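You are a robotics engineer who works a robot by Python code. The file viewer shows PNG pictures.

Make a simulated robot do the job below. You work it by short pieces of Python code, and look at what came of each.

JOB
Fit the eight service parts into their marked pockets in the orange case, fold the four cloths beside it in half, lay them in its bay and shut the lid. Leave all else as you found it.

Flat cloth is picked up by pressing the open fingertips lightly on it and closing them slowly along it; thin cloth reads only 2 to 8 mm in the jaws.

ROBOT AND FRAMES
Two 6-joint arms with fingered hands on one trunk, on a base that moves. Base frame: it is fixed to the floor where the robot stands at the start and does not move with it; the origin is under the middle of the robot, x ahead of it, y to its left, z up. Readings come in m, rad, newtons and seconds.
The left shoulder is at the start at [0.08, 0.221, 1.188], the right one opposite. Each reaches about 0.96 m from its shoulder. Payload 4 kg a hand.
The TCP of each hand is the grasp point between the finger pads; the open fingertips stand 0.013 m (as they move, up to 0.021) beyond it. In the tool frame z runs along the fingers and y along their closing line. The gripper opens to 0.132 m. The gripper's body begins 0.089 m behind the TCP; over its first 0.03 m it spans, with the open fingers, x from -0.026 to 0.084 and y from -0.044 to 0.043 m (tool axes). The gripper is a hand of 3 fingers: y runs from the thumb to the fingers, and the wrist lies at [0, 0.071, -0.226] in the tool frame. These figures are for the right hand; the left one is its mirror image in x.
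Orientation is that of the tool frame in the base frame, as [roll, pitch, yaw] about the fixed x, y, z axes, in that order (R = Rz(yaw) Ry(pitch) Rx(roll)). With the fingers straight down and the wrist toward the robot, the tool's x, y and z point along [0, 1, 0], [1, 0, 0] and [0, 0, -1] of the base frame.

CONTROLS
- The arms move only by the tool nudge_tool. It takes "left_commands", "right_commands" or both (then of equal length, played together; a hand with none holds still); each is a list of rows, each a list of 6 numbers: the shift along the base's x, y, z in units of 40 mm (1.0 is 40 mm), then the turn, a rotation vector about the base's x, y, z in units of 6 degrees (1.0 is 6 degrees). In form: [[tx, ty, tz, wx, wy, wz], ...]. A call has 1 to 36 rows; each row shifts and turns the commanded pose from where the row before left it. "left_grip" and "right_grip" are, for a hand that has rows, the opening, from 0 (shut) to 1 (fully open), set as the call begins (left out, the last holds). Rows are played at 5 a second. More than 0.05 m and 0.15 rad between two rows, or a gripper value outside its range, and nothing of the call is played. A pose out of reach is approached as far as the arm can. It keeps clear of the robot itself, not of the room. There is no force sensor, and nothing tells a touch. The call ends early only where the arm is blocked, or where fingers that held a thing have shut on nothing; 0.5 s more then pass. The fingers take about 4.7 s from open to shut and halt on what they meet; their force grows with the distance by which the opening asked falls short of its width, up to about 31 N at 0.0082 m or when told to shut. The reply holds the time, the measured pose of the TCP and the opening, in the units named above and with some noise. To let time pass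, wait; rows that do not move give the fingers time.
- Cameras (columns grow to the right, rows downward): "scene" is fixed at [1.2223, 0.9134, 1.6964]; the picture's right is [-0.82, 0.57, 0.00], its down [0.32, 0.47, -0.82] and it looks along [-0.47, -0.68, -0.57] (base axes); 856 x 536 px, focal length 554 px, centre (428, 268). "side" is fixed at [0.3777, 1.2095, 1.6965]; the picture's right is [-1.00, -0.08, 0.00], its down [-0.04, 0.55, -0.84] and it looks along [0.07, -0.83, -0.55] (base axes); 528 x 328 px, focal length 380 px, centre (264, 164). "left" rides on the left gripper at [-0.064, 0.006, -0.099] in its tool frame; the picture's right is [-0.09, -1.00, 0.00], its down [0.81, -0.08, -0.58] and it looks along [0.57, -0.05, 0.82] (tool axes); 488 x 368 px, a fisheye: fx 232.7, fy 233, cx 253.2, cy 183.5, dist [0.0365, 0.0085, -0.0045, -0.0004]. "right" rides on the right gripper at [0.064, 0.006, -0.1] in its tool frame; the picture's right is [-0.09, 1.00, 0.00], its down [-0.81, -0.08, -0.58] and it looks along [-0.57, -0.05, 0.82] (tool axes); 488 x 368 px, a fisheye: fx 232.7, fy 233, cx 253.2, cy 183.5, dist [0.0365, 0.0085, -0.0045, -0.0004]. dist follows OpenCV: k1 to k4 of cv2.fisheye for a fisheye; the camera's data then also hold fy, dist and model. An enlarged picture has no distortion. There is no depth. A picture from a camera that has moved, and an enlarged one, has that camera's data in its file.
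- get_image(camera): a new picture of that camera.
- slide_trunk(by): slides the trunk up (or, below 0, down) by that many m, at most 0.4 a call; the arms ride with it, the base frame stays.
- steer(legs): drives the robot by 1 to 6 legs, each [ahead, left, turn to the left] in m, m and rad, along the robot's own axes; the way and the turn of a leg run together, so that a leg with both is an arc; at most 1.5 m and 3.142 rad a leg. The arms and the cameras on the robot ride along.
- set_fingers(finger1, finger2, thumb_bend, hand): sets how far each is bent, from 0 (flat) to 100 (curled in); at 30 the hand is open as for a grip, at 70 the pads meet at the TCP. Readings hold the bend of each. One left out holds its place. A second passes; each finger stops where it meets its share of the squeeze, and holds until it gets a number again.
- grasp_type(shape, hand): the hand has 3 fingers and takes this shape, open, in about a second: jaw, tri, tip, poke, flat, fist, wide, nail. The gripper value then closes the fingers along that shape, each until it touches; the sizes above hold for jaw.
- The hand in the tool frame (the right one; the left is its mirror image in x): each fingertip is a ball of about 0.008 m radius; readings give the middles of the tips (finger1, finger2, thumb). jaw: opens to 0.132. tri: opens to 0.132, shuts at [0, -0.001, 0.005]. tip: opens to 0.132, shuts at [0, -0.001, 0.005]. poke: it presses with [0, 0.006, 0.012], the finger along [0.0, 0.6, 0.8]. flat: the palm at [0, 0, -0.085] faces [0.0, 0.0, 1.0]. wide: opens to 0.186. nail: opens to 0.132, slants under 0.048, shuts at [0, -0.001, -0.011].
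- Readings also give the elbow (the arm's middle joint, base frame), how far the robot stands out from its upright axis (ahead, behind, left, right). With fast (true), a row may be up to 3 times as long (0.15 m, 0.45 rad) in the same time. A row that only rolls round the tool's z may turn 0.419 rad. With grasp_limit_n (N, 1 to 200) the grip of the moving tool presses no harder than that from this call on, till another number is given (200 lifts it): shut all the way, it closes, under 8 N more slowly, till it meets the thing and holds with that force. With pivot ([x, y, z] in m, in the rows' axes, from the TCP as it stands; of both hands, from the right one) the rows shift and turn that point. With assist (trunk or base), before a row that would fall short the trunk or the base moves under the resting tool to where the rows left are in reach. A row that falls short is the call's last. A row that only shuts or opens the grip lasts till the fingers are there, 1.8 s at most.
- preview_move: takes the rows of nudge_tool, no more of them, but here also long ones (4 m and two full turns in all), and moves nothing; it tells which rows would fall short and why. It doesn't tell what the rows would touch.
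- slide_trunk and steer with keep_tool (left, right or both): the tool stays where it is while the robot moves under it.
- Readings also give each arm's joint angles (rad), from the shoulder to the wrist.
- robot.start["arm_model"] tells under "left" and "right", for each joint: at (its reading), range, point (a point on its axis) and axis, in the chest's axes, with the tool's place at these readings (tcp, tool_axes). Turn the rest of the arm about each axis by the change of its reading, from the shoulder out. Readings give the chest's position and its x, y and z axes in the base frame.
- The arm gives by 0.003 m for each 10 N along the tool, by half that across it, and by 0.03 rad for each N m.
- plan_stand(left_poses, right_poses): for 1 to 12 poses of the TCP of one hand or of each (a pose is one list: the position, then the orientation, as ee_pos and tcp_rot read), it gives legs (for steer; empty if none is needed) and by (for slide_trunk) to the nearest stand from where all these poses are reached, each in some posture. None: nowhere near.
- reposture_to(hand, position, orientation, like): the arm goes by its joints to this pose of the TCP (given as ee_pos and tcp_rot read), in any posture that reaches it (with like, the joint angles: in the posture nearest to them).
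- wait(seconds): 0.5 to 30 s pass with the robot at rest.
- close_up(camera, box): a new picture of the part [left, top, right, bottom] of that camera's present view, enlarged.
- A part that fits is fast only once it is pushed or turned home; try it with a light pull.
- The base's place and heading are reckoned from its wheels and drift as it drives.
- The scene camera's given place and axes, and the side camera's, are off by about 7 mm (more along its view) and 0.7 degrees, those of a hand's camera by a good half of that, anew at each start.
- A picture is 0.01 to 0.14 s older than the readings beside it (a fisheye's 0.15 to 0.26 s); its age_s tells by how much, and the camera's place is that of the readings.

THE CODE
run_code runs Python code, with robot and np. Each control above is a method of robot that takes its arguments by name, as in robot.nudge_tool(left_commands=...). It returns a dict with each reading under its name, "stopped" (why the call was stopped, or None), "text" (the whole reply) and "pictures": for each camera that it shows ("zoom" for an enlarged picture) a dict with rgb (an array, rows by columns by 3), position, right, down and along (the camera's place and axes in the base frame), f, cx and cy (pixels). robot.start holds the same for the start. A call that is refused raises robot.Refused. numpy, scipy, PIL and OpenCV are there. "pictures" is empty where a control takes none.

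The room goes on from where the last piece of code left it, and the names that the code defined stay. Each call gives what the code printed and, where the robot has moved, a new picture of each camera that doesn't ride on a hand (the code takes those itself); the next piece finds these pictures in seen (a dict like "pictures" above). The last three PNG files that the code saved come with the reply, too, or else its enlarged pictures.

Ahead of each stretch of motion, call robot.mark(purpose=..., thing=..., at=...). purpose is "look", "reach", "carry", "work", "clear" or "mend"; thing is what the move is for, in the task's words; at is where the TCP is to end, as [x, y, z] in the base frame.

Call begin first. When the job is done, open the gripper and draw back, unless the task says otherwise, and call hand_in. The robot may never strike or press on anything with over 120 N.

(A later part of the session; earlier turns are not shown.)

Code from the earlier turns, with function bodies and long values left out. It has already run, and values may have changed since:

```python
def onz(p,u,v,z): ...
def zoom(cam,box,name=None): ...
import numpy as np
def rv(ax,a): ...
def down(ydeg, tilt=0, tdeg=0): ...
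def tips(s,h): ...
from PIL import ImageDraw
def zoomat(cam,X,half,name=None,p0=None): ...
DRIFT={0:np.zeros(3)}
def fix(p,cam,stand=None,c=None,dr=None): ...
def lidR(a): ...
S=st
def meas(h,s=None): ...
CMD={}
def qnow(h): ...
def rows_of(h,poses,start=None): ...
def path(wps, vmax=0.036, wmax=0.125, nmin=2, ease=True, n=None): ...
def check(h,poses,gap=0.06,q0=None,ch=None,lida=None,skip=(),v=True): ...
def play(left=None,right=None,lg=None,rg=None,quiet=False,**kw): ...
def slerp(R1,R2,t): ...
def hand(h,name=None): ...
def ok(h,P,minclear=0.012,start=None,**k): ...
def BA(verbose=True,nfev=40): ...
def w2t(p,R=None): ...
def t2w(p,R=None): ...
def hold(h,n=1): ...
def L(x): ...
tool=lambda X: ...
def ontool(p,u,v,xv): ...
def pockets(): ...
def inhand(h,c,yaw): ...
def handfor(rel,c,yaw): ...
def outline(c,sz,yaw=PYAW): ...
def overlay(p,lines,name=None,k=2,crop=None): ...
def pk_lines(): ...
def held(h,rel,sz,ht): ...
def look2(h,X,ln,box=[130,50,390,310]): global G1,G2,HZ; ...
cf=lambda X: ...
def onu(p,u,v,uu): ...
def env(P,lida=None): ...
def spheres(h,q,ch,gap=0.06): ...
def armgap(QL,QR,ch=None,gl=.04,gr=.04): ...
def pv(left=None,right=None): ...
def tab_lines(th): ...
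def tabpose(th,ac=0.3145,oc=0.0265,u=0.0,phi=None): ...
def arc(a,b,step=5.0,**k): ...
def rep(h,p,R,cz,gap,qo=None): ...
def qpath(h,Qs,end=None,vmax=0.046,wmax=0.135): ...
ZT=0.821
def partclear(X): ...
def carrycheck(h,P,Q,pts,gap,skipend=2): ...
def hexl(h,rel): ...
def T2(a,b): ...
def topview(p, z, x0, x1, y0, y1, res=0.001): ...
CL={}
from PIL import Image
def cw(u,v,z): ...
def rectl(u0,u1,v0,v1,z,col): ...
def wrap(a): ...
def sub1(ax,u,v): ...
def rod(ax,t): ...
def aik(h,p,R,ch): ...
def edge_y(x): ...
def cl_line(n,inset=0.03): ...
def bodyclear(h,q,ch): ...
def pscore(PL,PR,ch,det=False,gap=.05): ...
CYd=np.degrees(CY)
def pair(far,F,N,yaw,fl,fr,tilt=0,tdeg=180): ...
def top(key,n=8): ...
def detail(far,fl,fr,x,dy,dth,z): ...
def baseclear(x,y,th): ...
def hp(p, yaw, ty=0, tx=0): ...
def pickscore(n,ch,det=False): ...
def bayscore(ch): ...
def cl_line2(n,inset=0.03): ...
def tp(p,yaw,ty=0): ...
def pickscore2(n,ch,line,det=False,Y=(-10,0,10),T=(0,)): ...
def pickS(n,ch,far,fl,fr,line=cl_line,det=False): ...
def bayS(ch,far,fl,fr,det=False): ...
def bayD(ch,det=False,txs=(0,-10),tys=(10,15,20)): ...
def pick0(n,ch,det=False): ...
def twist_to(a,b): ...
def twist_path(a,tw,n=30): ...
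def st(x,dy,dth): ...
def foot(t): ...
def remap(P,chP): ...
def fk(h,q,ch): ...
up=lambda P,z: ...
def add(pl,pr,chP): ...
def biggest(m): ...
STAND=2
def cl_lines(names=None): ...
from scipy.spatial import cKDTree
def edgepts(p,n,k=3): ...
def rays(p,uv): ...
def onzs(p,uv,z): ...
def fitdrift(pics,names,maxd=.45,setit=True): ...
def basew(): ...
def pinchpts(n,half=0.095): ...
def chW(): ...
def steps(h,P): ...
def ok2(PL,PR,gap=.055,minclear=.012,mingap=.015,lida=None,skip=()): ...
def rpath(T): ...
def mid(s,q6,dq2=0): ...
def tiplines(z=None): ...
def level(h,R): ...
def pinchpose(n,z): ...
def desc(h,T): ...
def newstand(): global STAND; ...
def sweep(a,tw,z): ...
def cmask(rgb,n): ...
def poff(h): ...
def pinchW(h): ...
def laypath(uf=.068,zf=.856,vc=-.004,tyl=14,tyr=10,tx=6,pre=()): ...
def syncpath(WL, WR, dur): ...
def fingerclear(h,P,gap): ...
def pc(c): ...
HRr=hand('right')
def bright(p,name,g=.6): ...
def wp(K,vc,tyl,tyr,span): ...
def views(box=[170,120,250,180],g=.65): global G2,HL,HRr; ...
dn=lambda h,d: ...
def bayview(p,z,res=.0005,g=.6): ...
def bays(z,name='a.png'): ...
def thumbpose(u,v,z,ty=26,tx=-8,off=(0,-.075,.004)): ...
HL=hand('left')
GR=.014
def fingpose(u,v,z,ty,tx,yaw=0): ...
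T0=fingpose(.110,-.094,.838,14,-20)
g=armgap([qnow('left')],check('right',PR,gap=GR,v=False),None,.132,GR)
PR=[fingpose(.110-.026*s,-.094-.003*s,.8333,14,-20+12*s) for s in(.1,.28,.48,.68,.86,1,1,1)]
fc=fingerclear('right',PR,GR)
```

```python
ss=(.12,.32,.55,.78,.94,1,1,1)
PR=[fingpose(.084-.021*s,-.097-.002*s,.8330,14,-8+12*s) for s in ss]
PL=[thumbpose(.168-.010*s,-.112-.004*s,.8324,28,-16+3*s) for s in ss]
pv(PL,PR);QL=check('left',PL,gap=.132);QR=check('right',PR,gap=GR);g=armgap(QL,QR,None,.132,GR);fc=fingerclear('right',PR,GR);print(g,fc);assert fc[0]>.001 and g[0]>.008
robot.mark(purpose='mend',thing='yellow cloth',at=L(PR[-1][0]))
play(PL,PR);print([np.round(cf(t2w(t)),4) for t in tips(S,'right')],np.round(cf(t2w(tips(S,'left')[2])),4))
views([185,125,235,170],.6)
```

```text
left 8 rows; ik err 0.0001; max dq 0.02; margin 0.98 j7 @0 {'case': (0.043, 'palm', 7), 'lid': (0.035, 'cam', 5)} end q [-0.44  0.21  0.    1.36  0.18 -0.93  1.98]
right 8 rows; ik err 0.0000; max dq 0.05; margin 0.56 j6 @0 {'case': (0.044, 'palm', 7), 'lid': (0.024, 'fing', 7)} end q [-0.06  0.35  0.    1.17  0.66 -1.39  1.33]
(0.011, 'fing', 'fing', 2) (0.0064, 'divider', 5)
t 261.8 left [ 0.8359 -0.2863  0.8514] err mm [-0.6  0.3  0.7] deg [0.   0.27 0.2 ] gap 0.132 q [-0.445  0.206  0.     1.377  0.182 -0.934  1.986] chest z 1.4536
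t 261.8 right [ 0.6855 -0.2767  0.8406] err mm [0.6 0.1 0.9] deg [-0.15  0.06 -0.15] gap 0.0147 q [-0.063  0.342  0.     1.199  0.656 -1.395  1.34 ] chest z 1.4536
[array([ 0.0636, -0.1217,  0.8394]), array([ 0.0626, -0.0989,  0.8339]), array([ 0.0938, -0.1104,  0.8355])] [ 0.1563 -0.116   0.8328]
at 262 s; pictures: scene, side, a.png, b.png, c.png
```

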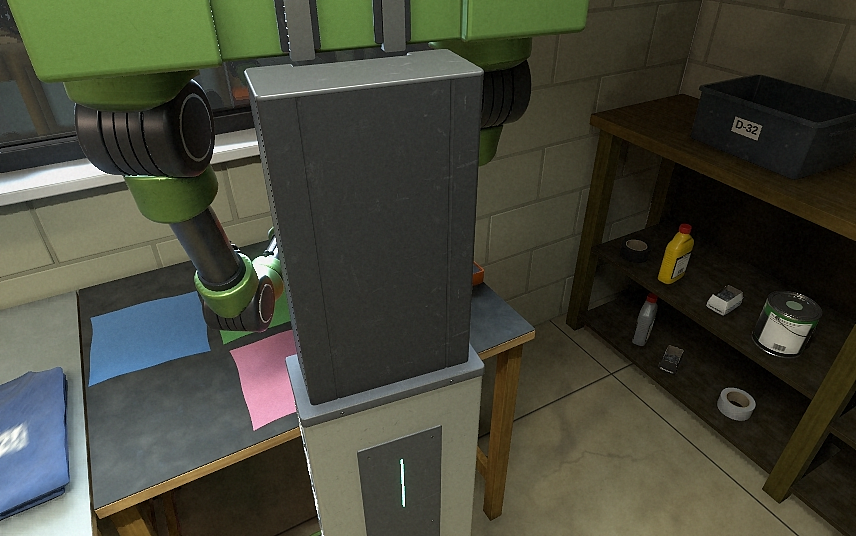

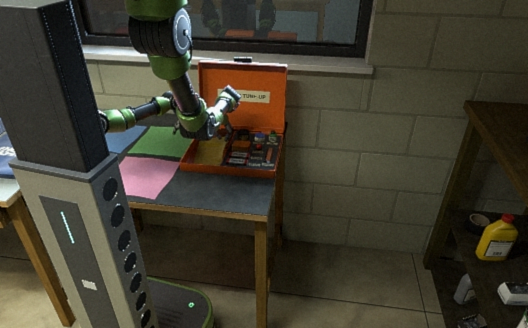

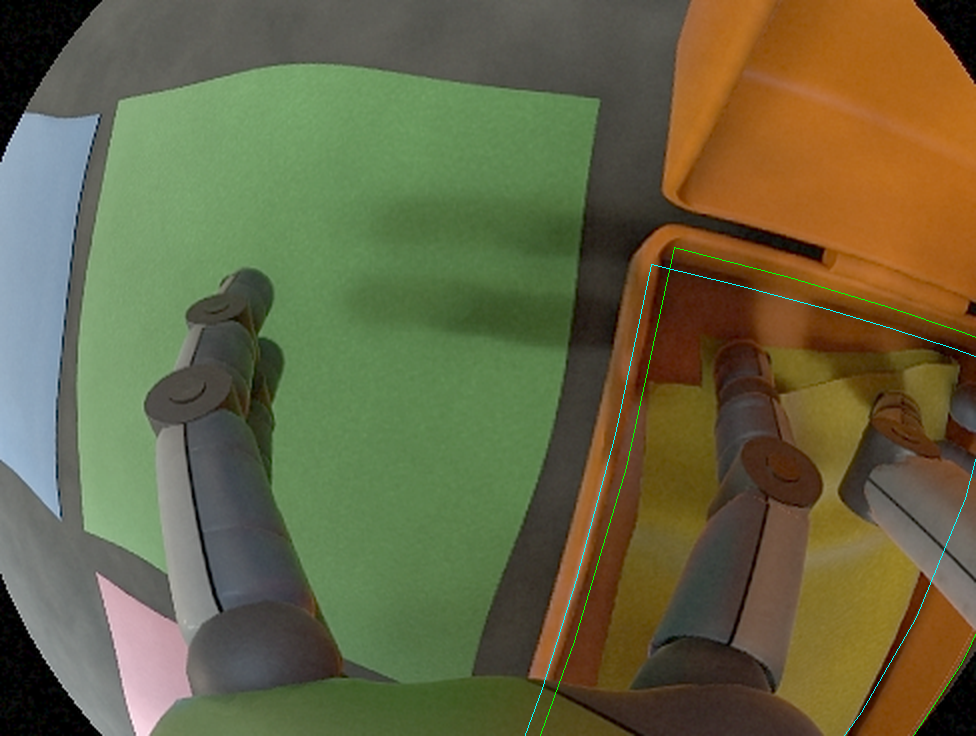

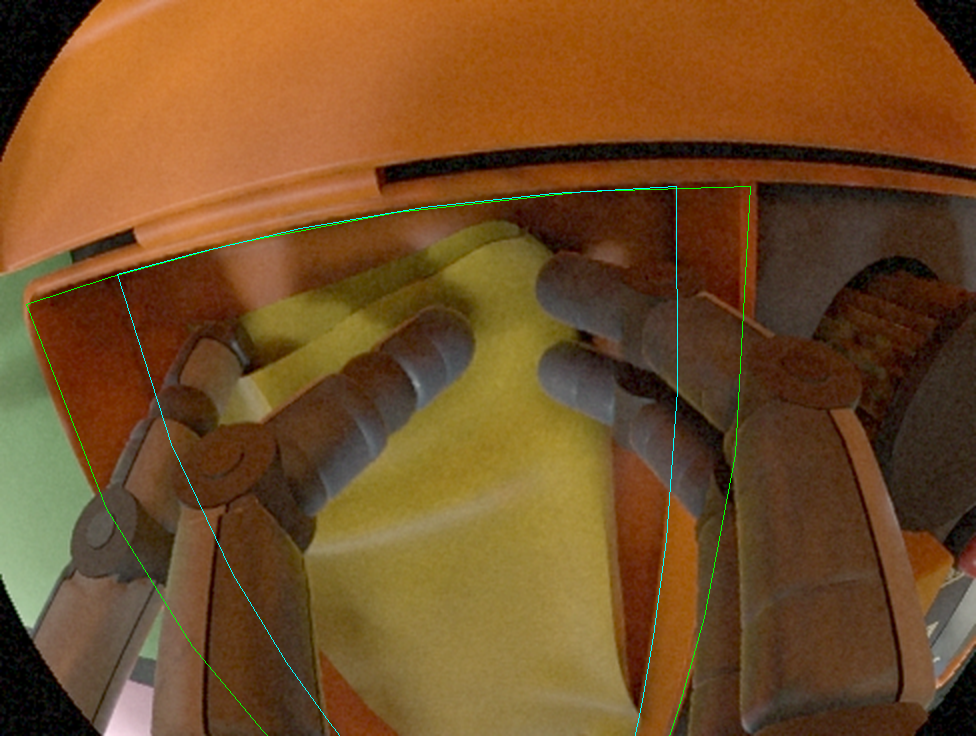

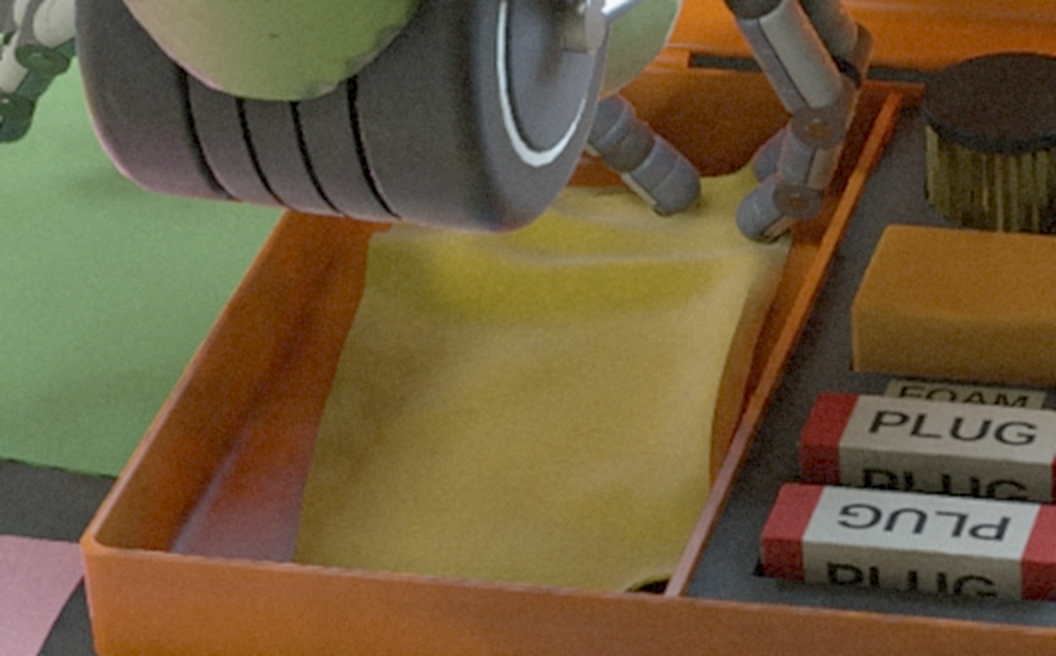

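```python
WL=[CMD['left'],dn('left',[0.002,.002,.03]),w2t(*hp(cw(.27,-.05,.93),CYd,14,-5))]
WR=[CMD['right'],dn('right',[0.003,.004,.03]),w2t(*hp(cw(.105,.0,.955),CYd+180,10,0))]
PL,PR=syncpath(WL,WR,[3,6]);PL+=PL[-1:]*2;PR+=PR[-1:]*2
pv(PL,PR);QL=check('left',PL,gap=.132);QR=check('right',PR,gap=.03);g=armgap(QL,QR,None,.132,.03);print(g,fingerclear('left',PL,.132),fingerclear('right',PR,.02));assert g[0]>.012
robot.mark(purpose='clear',thing='yellow cloth',at=L(PR[-1][0]))
play(PL[:3],PR[:3],quiet=True);play(PL[3:],PR[3:],lg=.3,rg=.3)
views([175,125,235,175],.6);bays(.829,'c.png')
```

```text
left 11 rows; ik err 0.0000; max dq 0.07; margin 0.60 j6 @8 {'case': (0.049, 'palm', 0), 'lid': (0.029, 'tip', 2)} end q [-0.3   0.12  0.    1.75  0.45 -1.4   1.97]
right 11 rows; ik err 0.0000; max dq 0.13; margin 0.23 j6 @8 {'case': (0.049, 'palm', 0), 'lid': (0.024, 'tip', 1)} end q [-0.07  0.11  0.    1.84  0.73 -1.77  1.65]
(0.008, 'fing', 'fing', 2) (0.0182, 'outer', 0) (0.0047, 'divider', 0)
Traceback (most recent call last):
  File "code140", line 4, in <module>
    pv(PL,PR);QL=check('left',PL,gap=.132);QR=check('right',PR,gap=.03);g=armgap(QL,QR,None,.132,.03);print(g,fingerclear('left',PL,.132),fingerclear('right',PR,.02));assert g[0]>.012
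                                                                                                                                                                              ^^^^^^^^^
AssertionError
at 262 s; pictures: scene, side
```

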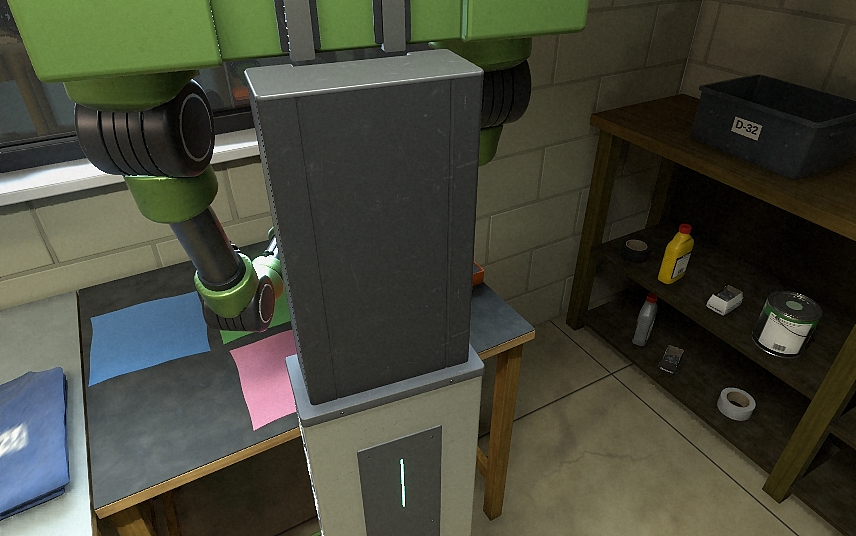

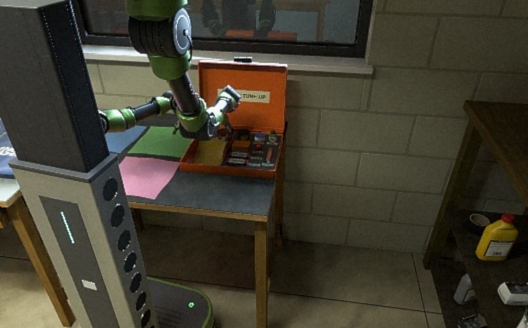

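```python
g=armgap(QL,QR,None,.132,GR);print(g);assert g[0]>=.01
robot.mark(purpose='clear',thing='yellow cloth',at=L(PR[-1][0]))
play(PL,PR)
views([175,125,235,175],.6);bays(.829,'c.png')
```

```text
(0.011, 'fing', 'fing', 2)
t 264.3 left [ 0.8804 -0.2348  0.93  ] err mm [-0.7 -0.8  0. ] deg [ 0.07 -0.14 -0.03] gap 0.132 q [-0.305  0.12   0.     1.763  0.45  -1.408  1.976] chest z 1.4536
t 264.3 right [ 0.7203 -0.1704  0.9546] err mm [-0.7 -0.5 -0.4] deg [-0.09 -0.08 -0.12] gap 0.0152 q [-0.068  0.106  0.     1.848  0.728 -1.773  1.651] chest z 1.4536
at 264 s; pictures: scene, side, a.png, b.png, c.png
```

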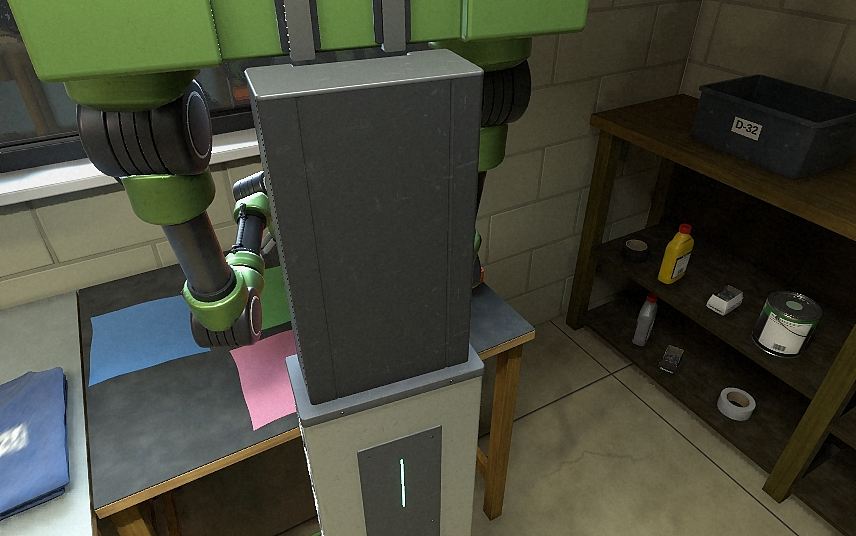

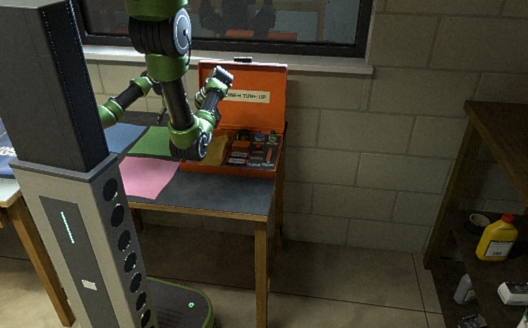

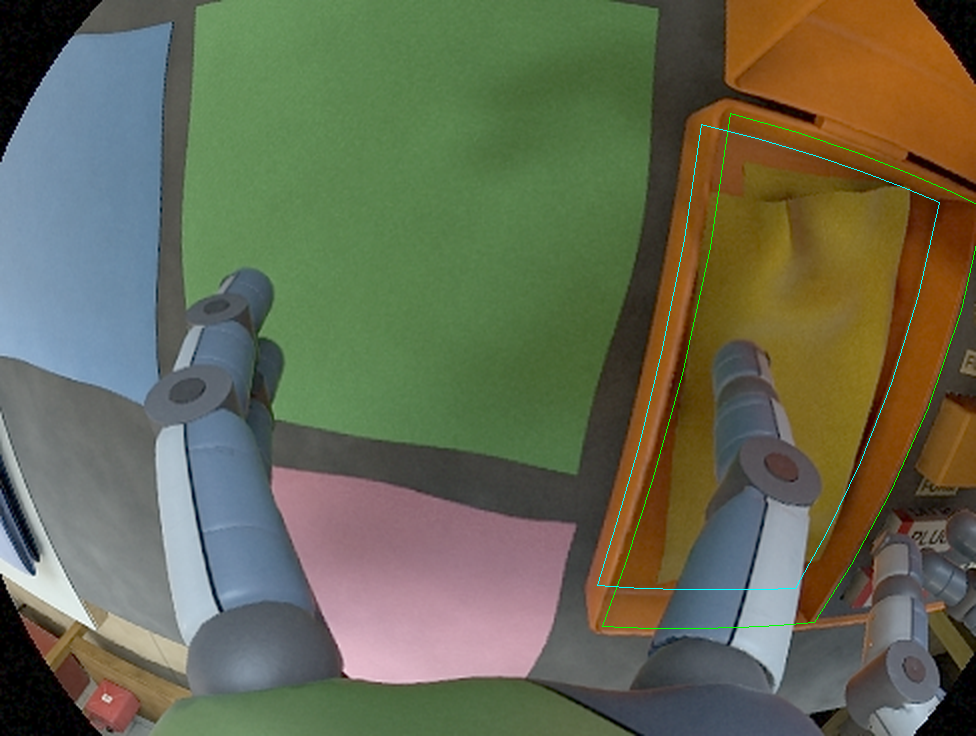

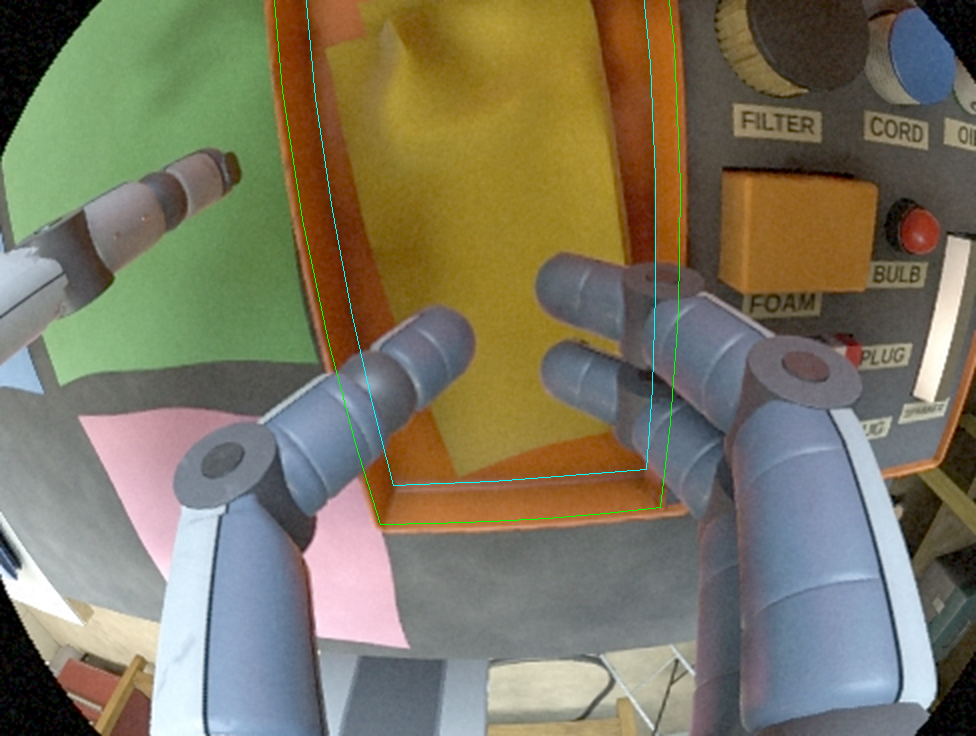

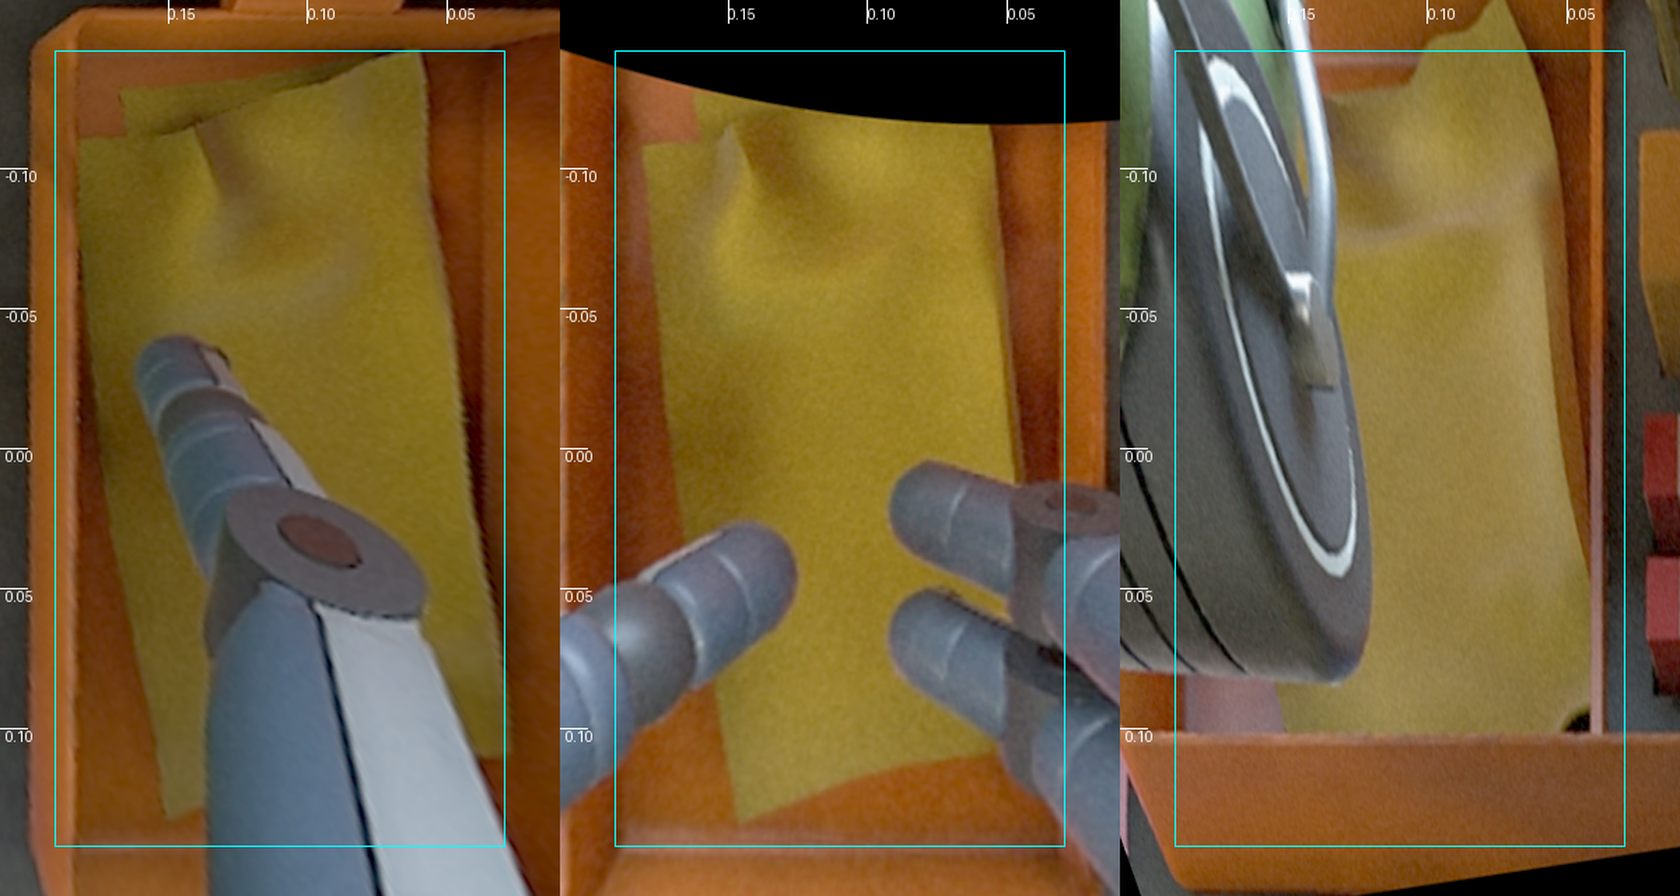

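```python
GP=.034
def pinchpose(n,zl,zr=None,half=.091):
    F,N,yw=pinchpts(n,half);lv=rv([1,0,0],-.014)
    return w2t(np.r_[F[:2],zl],down(yw)@lv),w2t(np.r_[N[:2],zl if zr is None else zr],down(yw+180)@lv)
TL,TR_=pinchpose('pink',.852)
WL=[CMD['left'],(TL[0]+[-.025,-.085,.055],slerp(CMD['left'][1],TL[1],.6)),(TL[0]+[-.002,-.008,.02],TL[1]),TL]
WR=[CMD['right'],w2t(np.array([.83,.045,.94]),down(CYd+178,4,-95)),(TR_[0]+[-.012,0,.025],TR_[1]),TR_]
PL,PR=syncpath(WL,WR,[8,7,3]);PL+=PL[-1:];PR+=PR[-1:]
ok2(PL,PR,gap=.08,skip=('low',))
robot.mark(purpose='reach',thing='pink cloth',at=L(TL[0]))
play(PL,PR,lg=GP/.132,rg=GP/.132)
def tipballs(h): return [(t2w(t)+.008*np.array([[np.cos(a),np.sin(a),0] for a in np.linspace(0,6.3,13)]),(0,255,0)) for t in tips(S,h)]
def hover(names):
    global HL,HRr
    HL=hand('left');HRr=hand('right')
    for pics in([('left',HL)],[('right',HRr)]): fitdrift(pics,names,.3,False)
    overlay(fix(HL,'left'),cl_lines(names)+tiplines()+tipballs('left'),'a.png');overlay(fix(HRr,'right'),cl_lines(names)+tiplines()+tipballs('right'),'b.png')
hover(['pink','green']);print(DRIFT[STAND])
```

```text
left 19 rows; ik err 0.0001; max dq 0.03; margin 0.47 j6 @9 {'table': (0.018, 'tip', 17), 'case': (0.059, 'tip', 0)} end q [-0.2  -0.24  0.    1.91  0.66 -1.48  1.86]
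right 19 rows; ik err 0.0001; max dq 0.12; margin 0.22 j6 @1 {'table': (0.018, 'tip', 17)} end q [-1.11 -0.32  0.    1.98  0.38 -1.08  2.52]
arm gap (0.046, 'palm', 'cam', 17) body 0.077 steps [0.016 0.02 ] [0.043 0.014]
t 269.1 left [ 0.9606 -0.0756  0.8519] err mm [-0.5 -0.1 -0.1] deg [ 0.18  0.05 -0.16] gap 0.0329 q [-0.202 -0.237  0.     1.915  0.658 -1.48   1.859] chest z 1.4536
t 269.1 right [0.9874 0.1044 0.852 ] err mm [-0.8 -0.1  0. ] deg [-0.29  0.02  0.05] gap 0.0347 q [-1.114 -0.328  0.     1.988  0.374 -1.077  2.519] chest z 1.4536
drift [-0.0156 -0.0049  0.0158 -0.0007] n 752 inl 488 rms 0.0005
drift [-0.009   0.0071  0.0145 -0.0009] n 448 inl 221 rms 0.0009
[-0.0123 -0.005   0.0126]
at 269 s; pictures: scene, side, a.png, b.png
```

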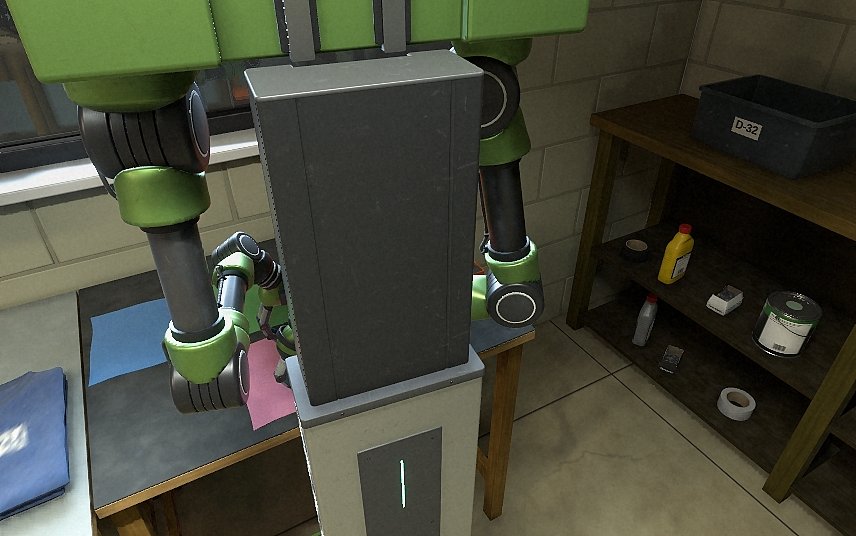

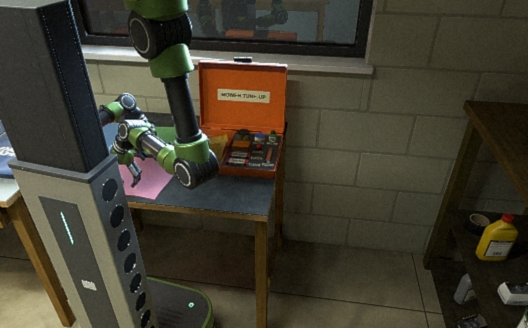

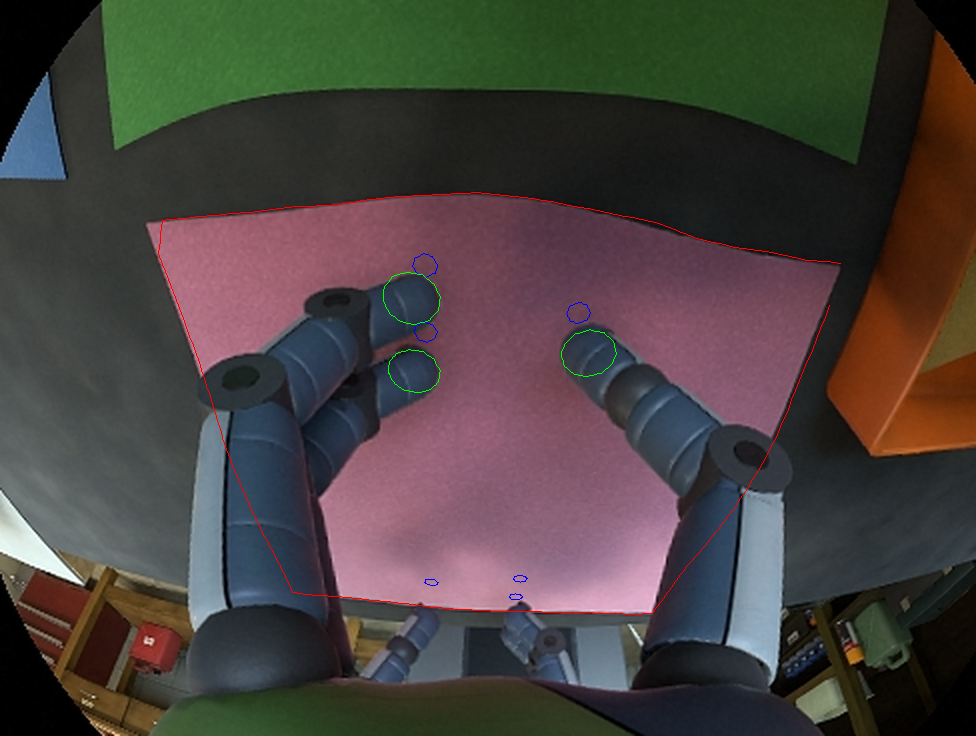

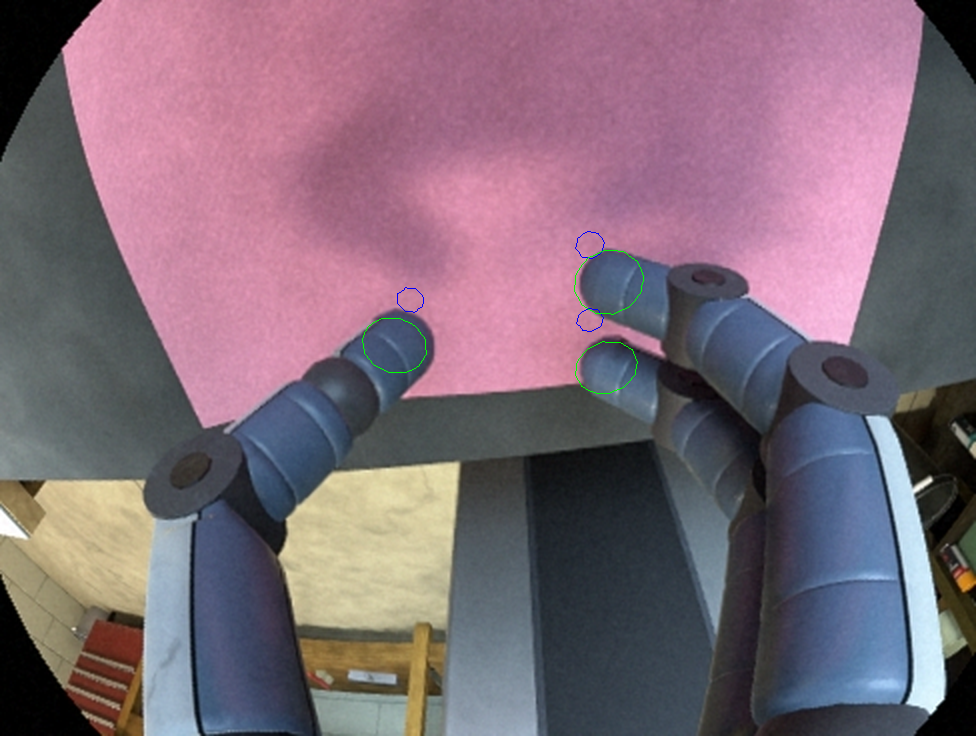

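```python
def centring(n):
    out={};P=CL[n]['P2']
    for h,p in(('left',HL),('right',HRr)):
        q=fix(p,h);uv=edgepts(p,n);d=rays(q,uv);X=onzs(q,uv[d[:,2]<-.3],ZT+.0005)[:,:2]
        c,R=t2w(*meas(h));ex=R[:2,1]*np.sign(R[0,1]);ey=np.array([-ex[1],ex[0]]);dd,k=cKDTree(P).query(X);a=(X-c[:2])@ex;s=(X-c[:2])@ey;e=(X-P[k])@ex
        m=(dd<.006)&(abs(s)<.09);off=[np.median(e[m&(sg*a>.11)]) for sg in(1,-1)];m2=(dd<.006)&(abs(a)<.08)&(abs(s)<.06)
        print(h,'edge shifts mm',np.round(np.array(off)*1e3,1),'end shift %.1f'%(1e3*np.median(((X-P[k])@ey)[m2])));out[h]=np.r_[ex*np.nanmean(off),0]
    return out
def press(n,zl=.8340,zr=.8332):
    cs=centring(n);TL,TR_=pinchpose(n,zl,zr);T={'left':TL,'right':TR_};P={}
    for h in T:
        P[h]=desc(h,(T[h][0]+cs[h],T[h][1]))
    ok2(P['left'],P['right'],gap=GP,mingap=.008)
    robot.mark(purpose='reach',thing=n+' cloth',at=L(P['left'][-1][0]))
    play(P['left'],P['right'])
    for h in T: print(np.round(tips(S,h)[:,2],4))
press('pink')
```

```text
left edge shifts mm [2.1 1.8] end shift 0.3
right edge shifts mm [-1.9 -1.4] end shift -0.5
left 6 rows; ik err 0.0001; max dq 0.02; margin 0.54 j6 @0 {} end q [-0.19 -0.23  0.    1.86  0.66 -1.44  1.82]
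right 6 rows; ik err 0.0001; max dq 0.03; margin 0.50 j7 @0 {} end q [-1.1  -0.32  0.    1.93  0.4  -1.03  2.48]
arm gap (0.046, 'palm', 'cam', 0) body 0.077 steps [0.006 0.   ] [0.007 0.   ]
t 270.4 left [ 0.9625 -0.076   0.8355] err mm [-0.5 -0.3  1.5] deg [ 0.26  0.16 -0.27] gap 0.0329 q [-0.195 -0.236  0.     1.864  0.663 -1.445  1.822] chest z 1.4537
t 270.4 right [0.9862 0.1045 0.8343] err mm [-0.4 -0.2  1.1] deg [-0.41 -0.02  0.05] gap 0.0347 q [-1.108 -0.33   0.     1.936  0.387 -1.028  2.491] chest z 1.4537
[0.8299 0.8297 0.8311]
[0.8301 0.8299 0.8301]
at 270 s; pictures: scene, side
```

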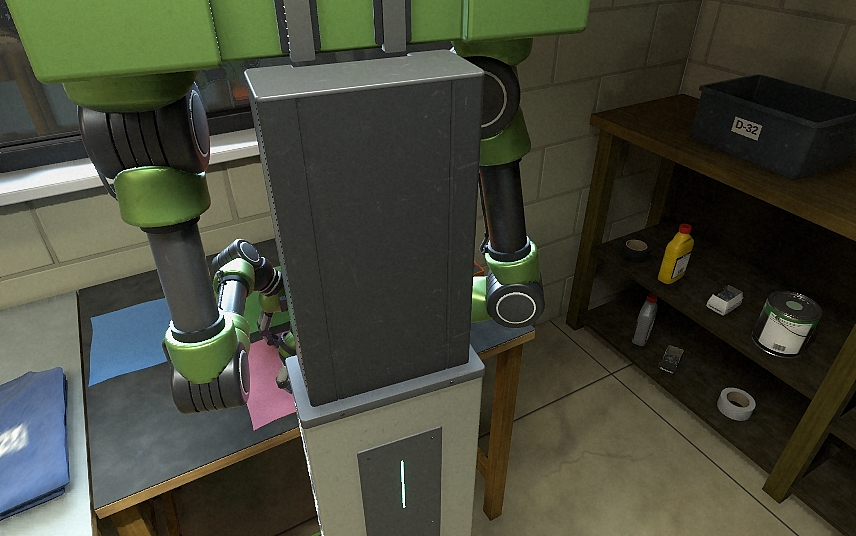

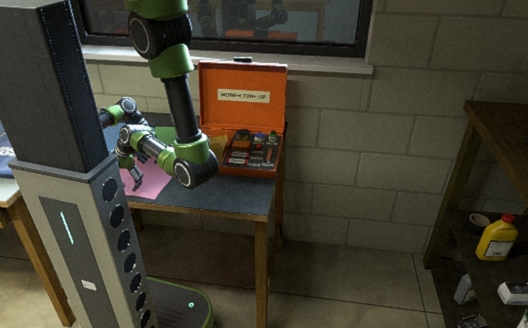

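```python
robot.mark(purpose='work',thing='pink cloth',at=L(CMD['left'][0]))
play([(CMD['left'][0],CMD['left'][1]@rv([1,0,0],-.024))]*2);print(np.round(tips(S,'left')[:,2],4))
def close():
    r=play(hold('left',2),hold('right',2),lg=0,rg=0,grasp_limit_n=15)
    for h in('left','right'): print(np.round(tips(S,h)[:,2],4),S[h+'_bend'],S[h+'_fingertips'])
    bright(hand('left'),'a.png',.8);bright(hand('right'),'b.png',.9)
close()
```

```text
t 271.0 left [ 0.9616 -0.0757  0.8357] err mm [-1.4  0.   1.7] deg [0.04 0.25 0.24] gap 0.034 q [-0.215 -0.236  0.     1.869  0.637 -1.436  1.848] chest z 1.4536
[0.8317 0.8304 0.8307]
t 276.4 left [ 0.9622 -0.0763  0.8347] err mm [-0.8 -0.6  0.7] deg [-0.12 -0.02  0.36] gap 0.0 q [-0.216 -0.236  0.     1.868  0.632 -1.435  1.85 ] chest z 1.4536
t 276.4 right [0.9855 0.1045 0.8335] err mm [-1.1 -0.2  0.3] deg [-0.1   0.11 -0.07] gap 0.0 q [-1.107 -0.328  0.     1.934  0.389 -1.031  2.492] chest z 1.4536
[0.8297 0.8287 0.8303] [73.0, 73.0, 70.0] [[-0.0114, 0.0006, 0.005], [0.0116, -0.0003, 0.006], [0.0002, -0.0045, 0.0042]]
[0.8294 0.8296 0.8317] [72.0, 72.0, 71.0] [[0.0122, 0.0018, 0.0042], [-0.0125, 0.0038, 0.0039], [0.0008, -0.0032, 0.0018]]
at 277 s; pictures: scene, side, a.png, b.png
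```

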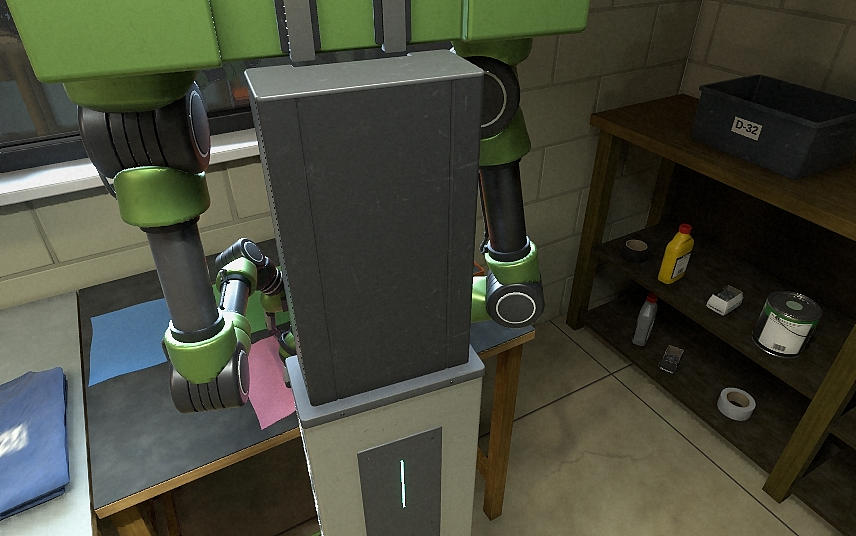

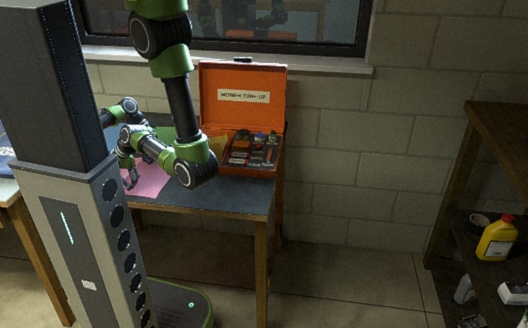

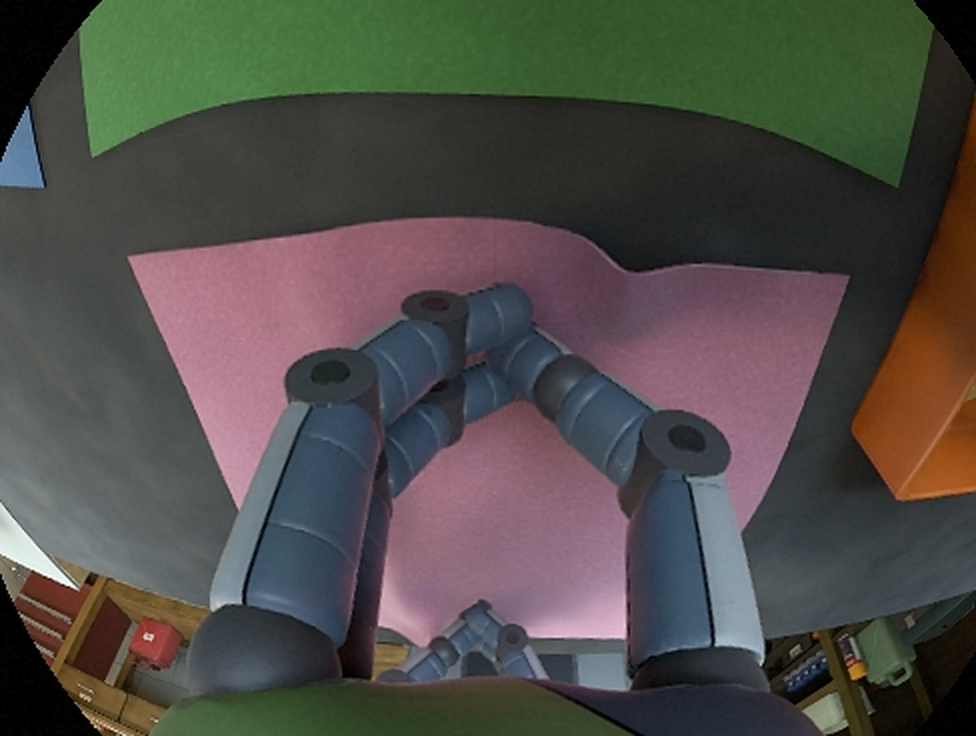

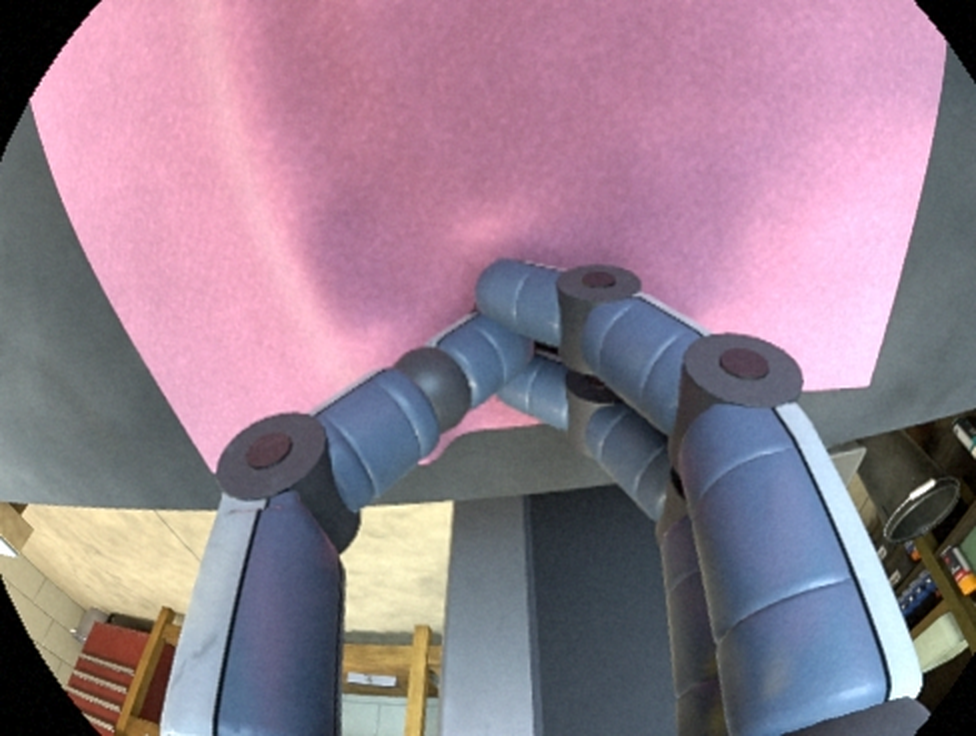

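```python
robot.mark(purpose='mend',thing='pink cloth',at=L(CMD['left'][0]+[0,0,.015]))
play(hold('left',1),hold('right',1),lg=.028/.132,rg=.028/.132)
GP=.09
ss=[.3,.65,.9]+[1]*8
play([dn('left',[0,0,.016*s]) for s in ss],[dn('right',[0,0,.016*s]) for s in ss],lg=GP/.132,rg=GP/.132)
HL=hand('left');HRr=hand('right')
overlay(fix(HL,'left'),cl_lines(['pink'])+tiplines(),'a.png');overlay(fix(HRr,'right'),cl_lines(['pink'])+tiplines(),'b.png');zoom('side',[85,130,185,205],'c.png')
for h in('left','right'): print(S[h+'_fingertips'])
```

```text
t 278.2 left [ 0.963  -0.0761  0.835 ] err mm [-0.  -0.4  1. ] deg [0.01 0.08 0.24] gap 0.0301 q [-0.215 -0.236  0.     1.869  0.632 -1.436  1.848] chest z 1.4536
t 278.2 right [0.9859 0.1046 0.8339] err mm [-0.7 -0.1  0.7] deg [-0.16  0.12 -0.07] gap 0.0313 q [-1.107 -0.328  0.     1.934  0.389 -1.033  2.492] chest z 1.4536
t 280.6 left [ 0.9624 -0.0767  0.8497] err mm [-0.6 -1.  -0.3] deg [-0.   -0.03  0.24] gap 0.0904 q [-0.216 -0.236  0.     1.911  0.628 -1.47   1.876] chest z 1.4536
t 280.6 right [0.9855 0.1048 0.849 ] err mm [-1.1  0.1 -0.2] deg [-0.1   0.11 -0.07] gap 0.0897 q [-1.108 -0.332  0.     1.981  0.379 -1.073  2.512] chest z 1.4536
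[[-0.0122, 0.0521, 0.0055], [0.012, 0.0528, 0.0056], [-0.0008, -0.0552, 0.004]]
[[0.0114, 0.0531, 0.0053], [-0.0116, 0.0532, 0.0058], [-0.0008, -0.0538, 0.0042]]
at 281 s; pictures: scene, side, a.png, b.png, c.png
```

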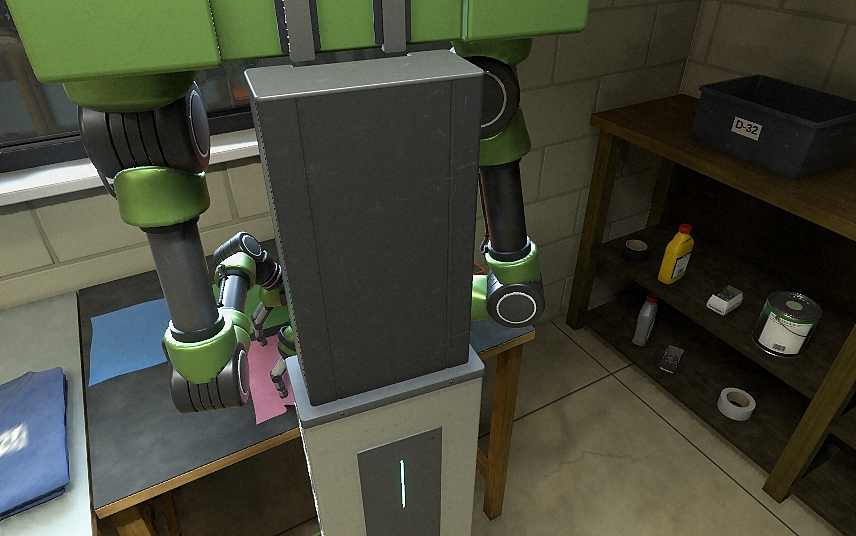

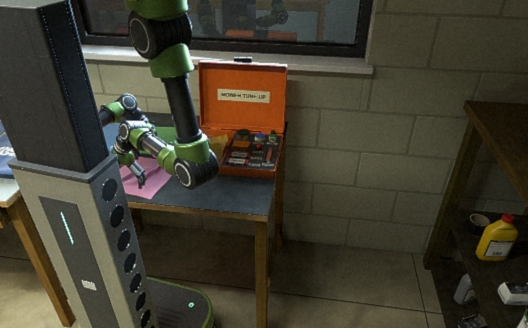

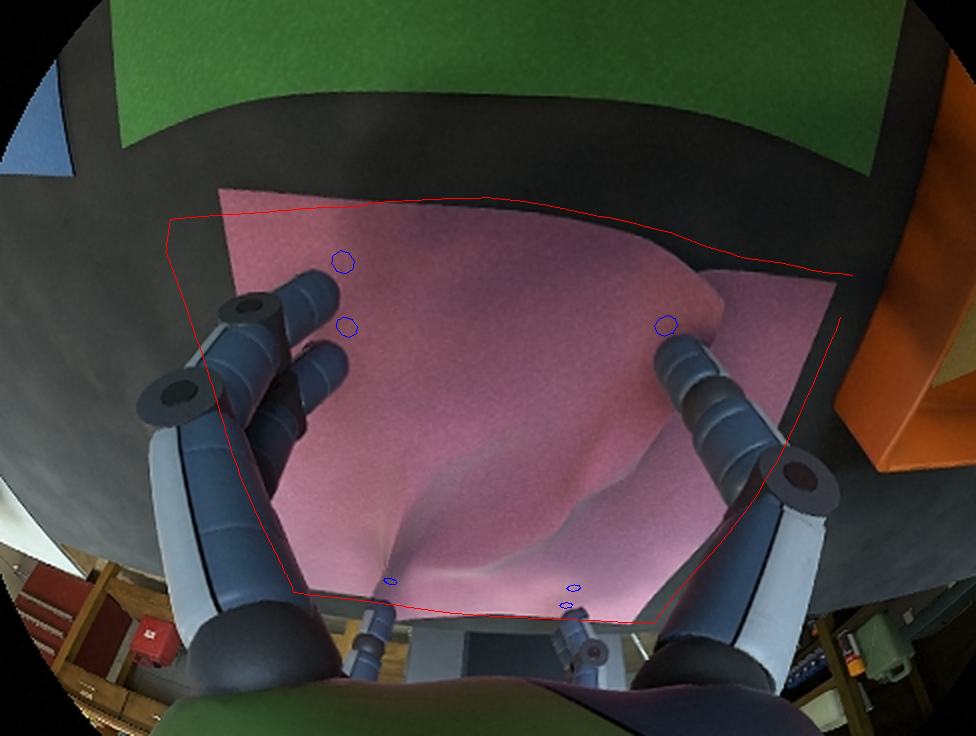

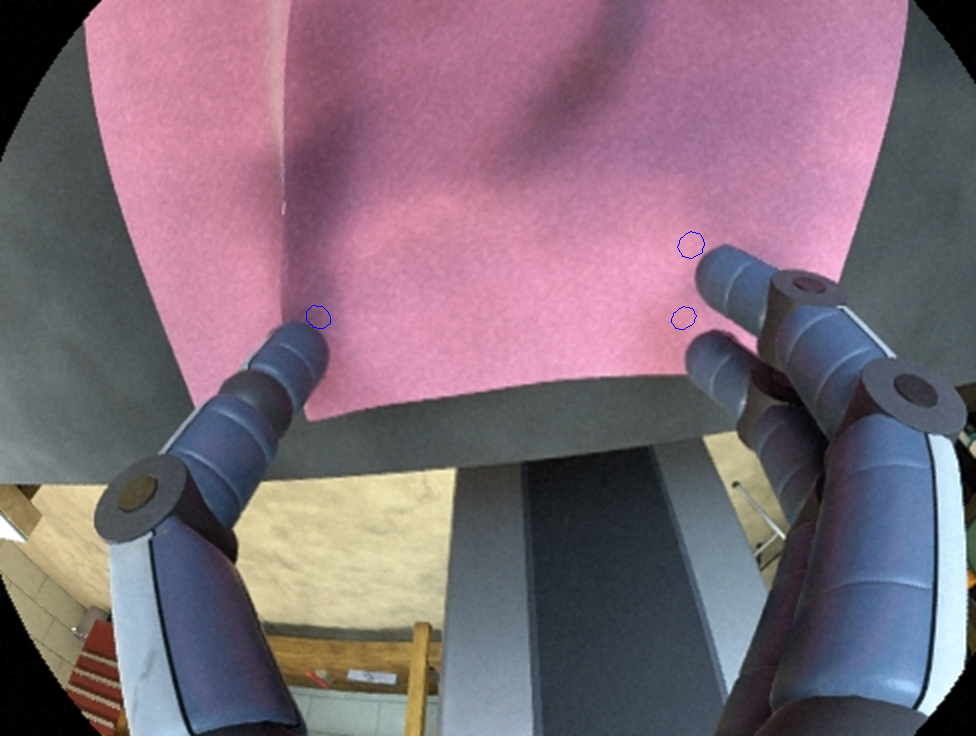

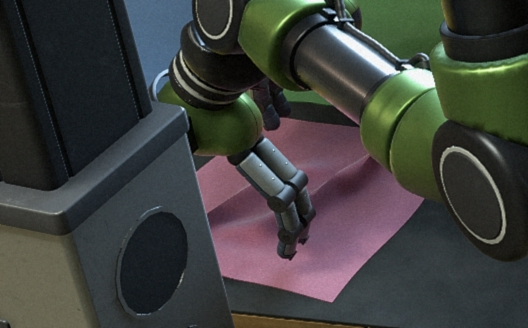

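```python
def tview(n,z=ZT+.001,name='a.png',cams=('left','right'),side=False,half=.16):
    c=CL[n]['cen'];o=[]
    for cam in cams+(('side',) if side else()):
        p=fix(hand(cam) if cam!='side' else zoomat('side',[np.r_[c,ZT]],50),cam)
        t_,xs,ys=topview(p,z,c[0]-half,c[0]+half,c[1]-half,c[1]+half,.0005);im=Image.fromarray((255*(t_/255.)**.8).astype('uint8'));d=ImageDraw.Draw(im)
        px=lambda x,y:((c[0]+half-x)/.0005,(y-c[1]+half)/.0005)
        for x in np.arange(np.ceil((c[0]-half)/.05)*.05,c[0]+half,.05): d.line([px(x,c[1]-half),px(x,c[1]-half+.006)],fill='white');d.text(px(x,c[1]-half+.006),'%.2f'%x)
        for y in np.arange(np.ceil((c[1]-half)/.05)*.05,c[1]+half,.05): d.line([px(c[0]+half,y),px(c[0]+half-.006,y)],fill='white');d.text(px(c[0]+half-.006,y),'%.2f'%y)
        for h in('left','right'):
            for t in tips(S,h):
                u,v=px(*t2w(t)[:2]);d.ellipse([u-6,v-6,u+6,v+6],outline=(0,0,255))
        o.append(np.array(im)[:int(2*half/.0005),:int(2*half/.0005)])
    Image.fromarray(np.hstack(o)).save(name)
tview('pink',side=True)
hl=fix(HL,'left');hr=fix(HRr,'right')
for uv in((219,189),(836,283),(700,270),(636,621)): print(uv,np.round(onz(hl,uv[0]/2,uv[1]/2,ZT+.001),3))
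print(np.round(onz(hl,722/2,300/2,ZT+.015),3),np.round(onz(hr,308/2,420/2,ZT+.012),3),np.round(onz(hr,283/2,210/2,ZT+.015),3))
```

```text
(219, 189) [ 1.045 -0.13   0.822]
(836, 283) [ 0.837 -0.093  0.822]
(700, 270) [ 0.891 -0.095  0.822]
(636, 621) [0.876 0.149 0.822]
[ 0.888 -0.092  0.836] [1.044 0.122 0.833] [1.019 0.059 0.836]
at 281 s; pictures: a.png
```

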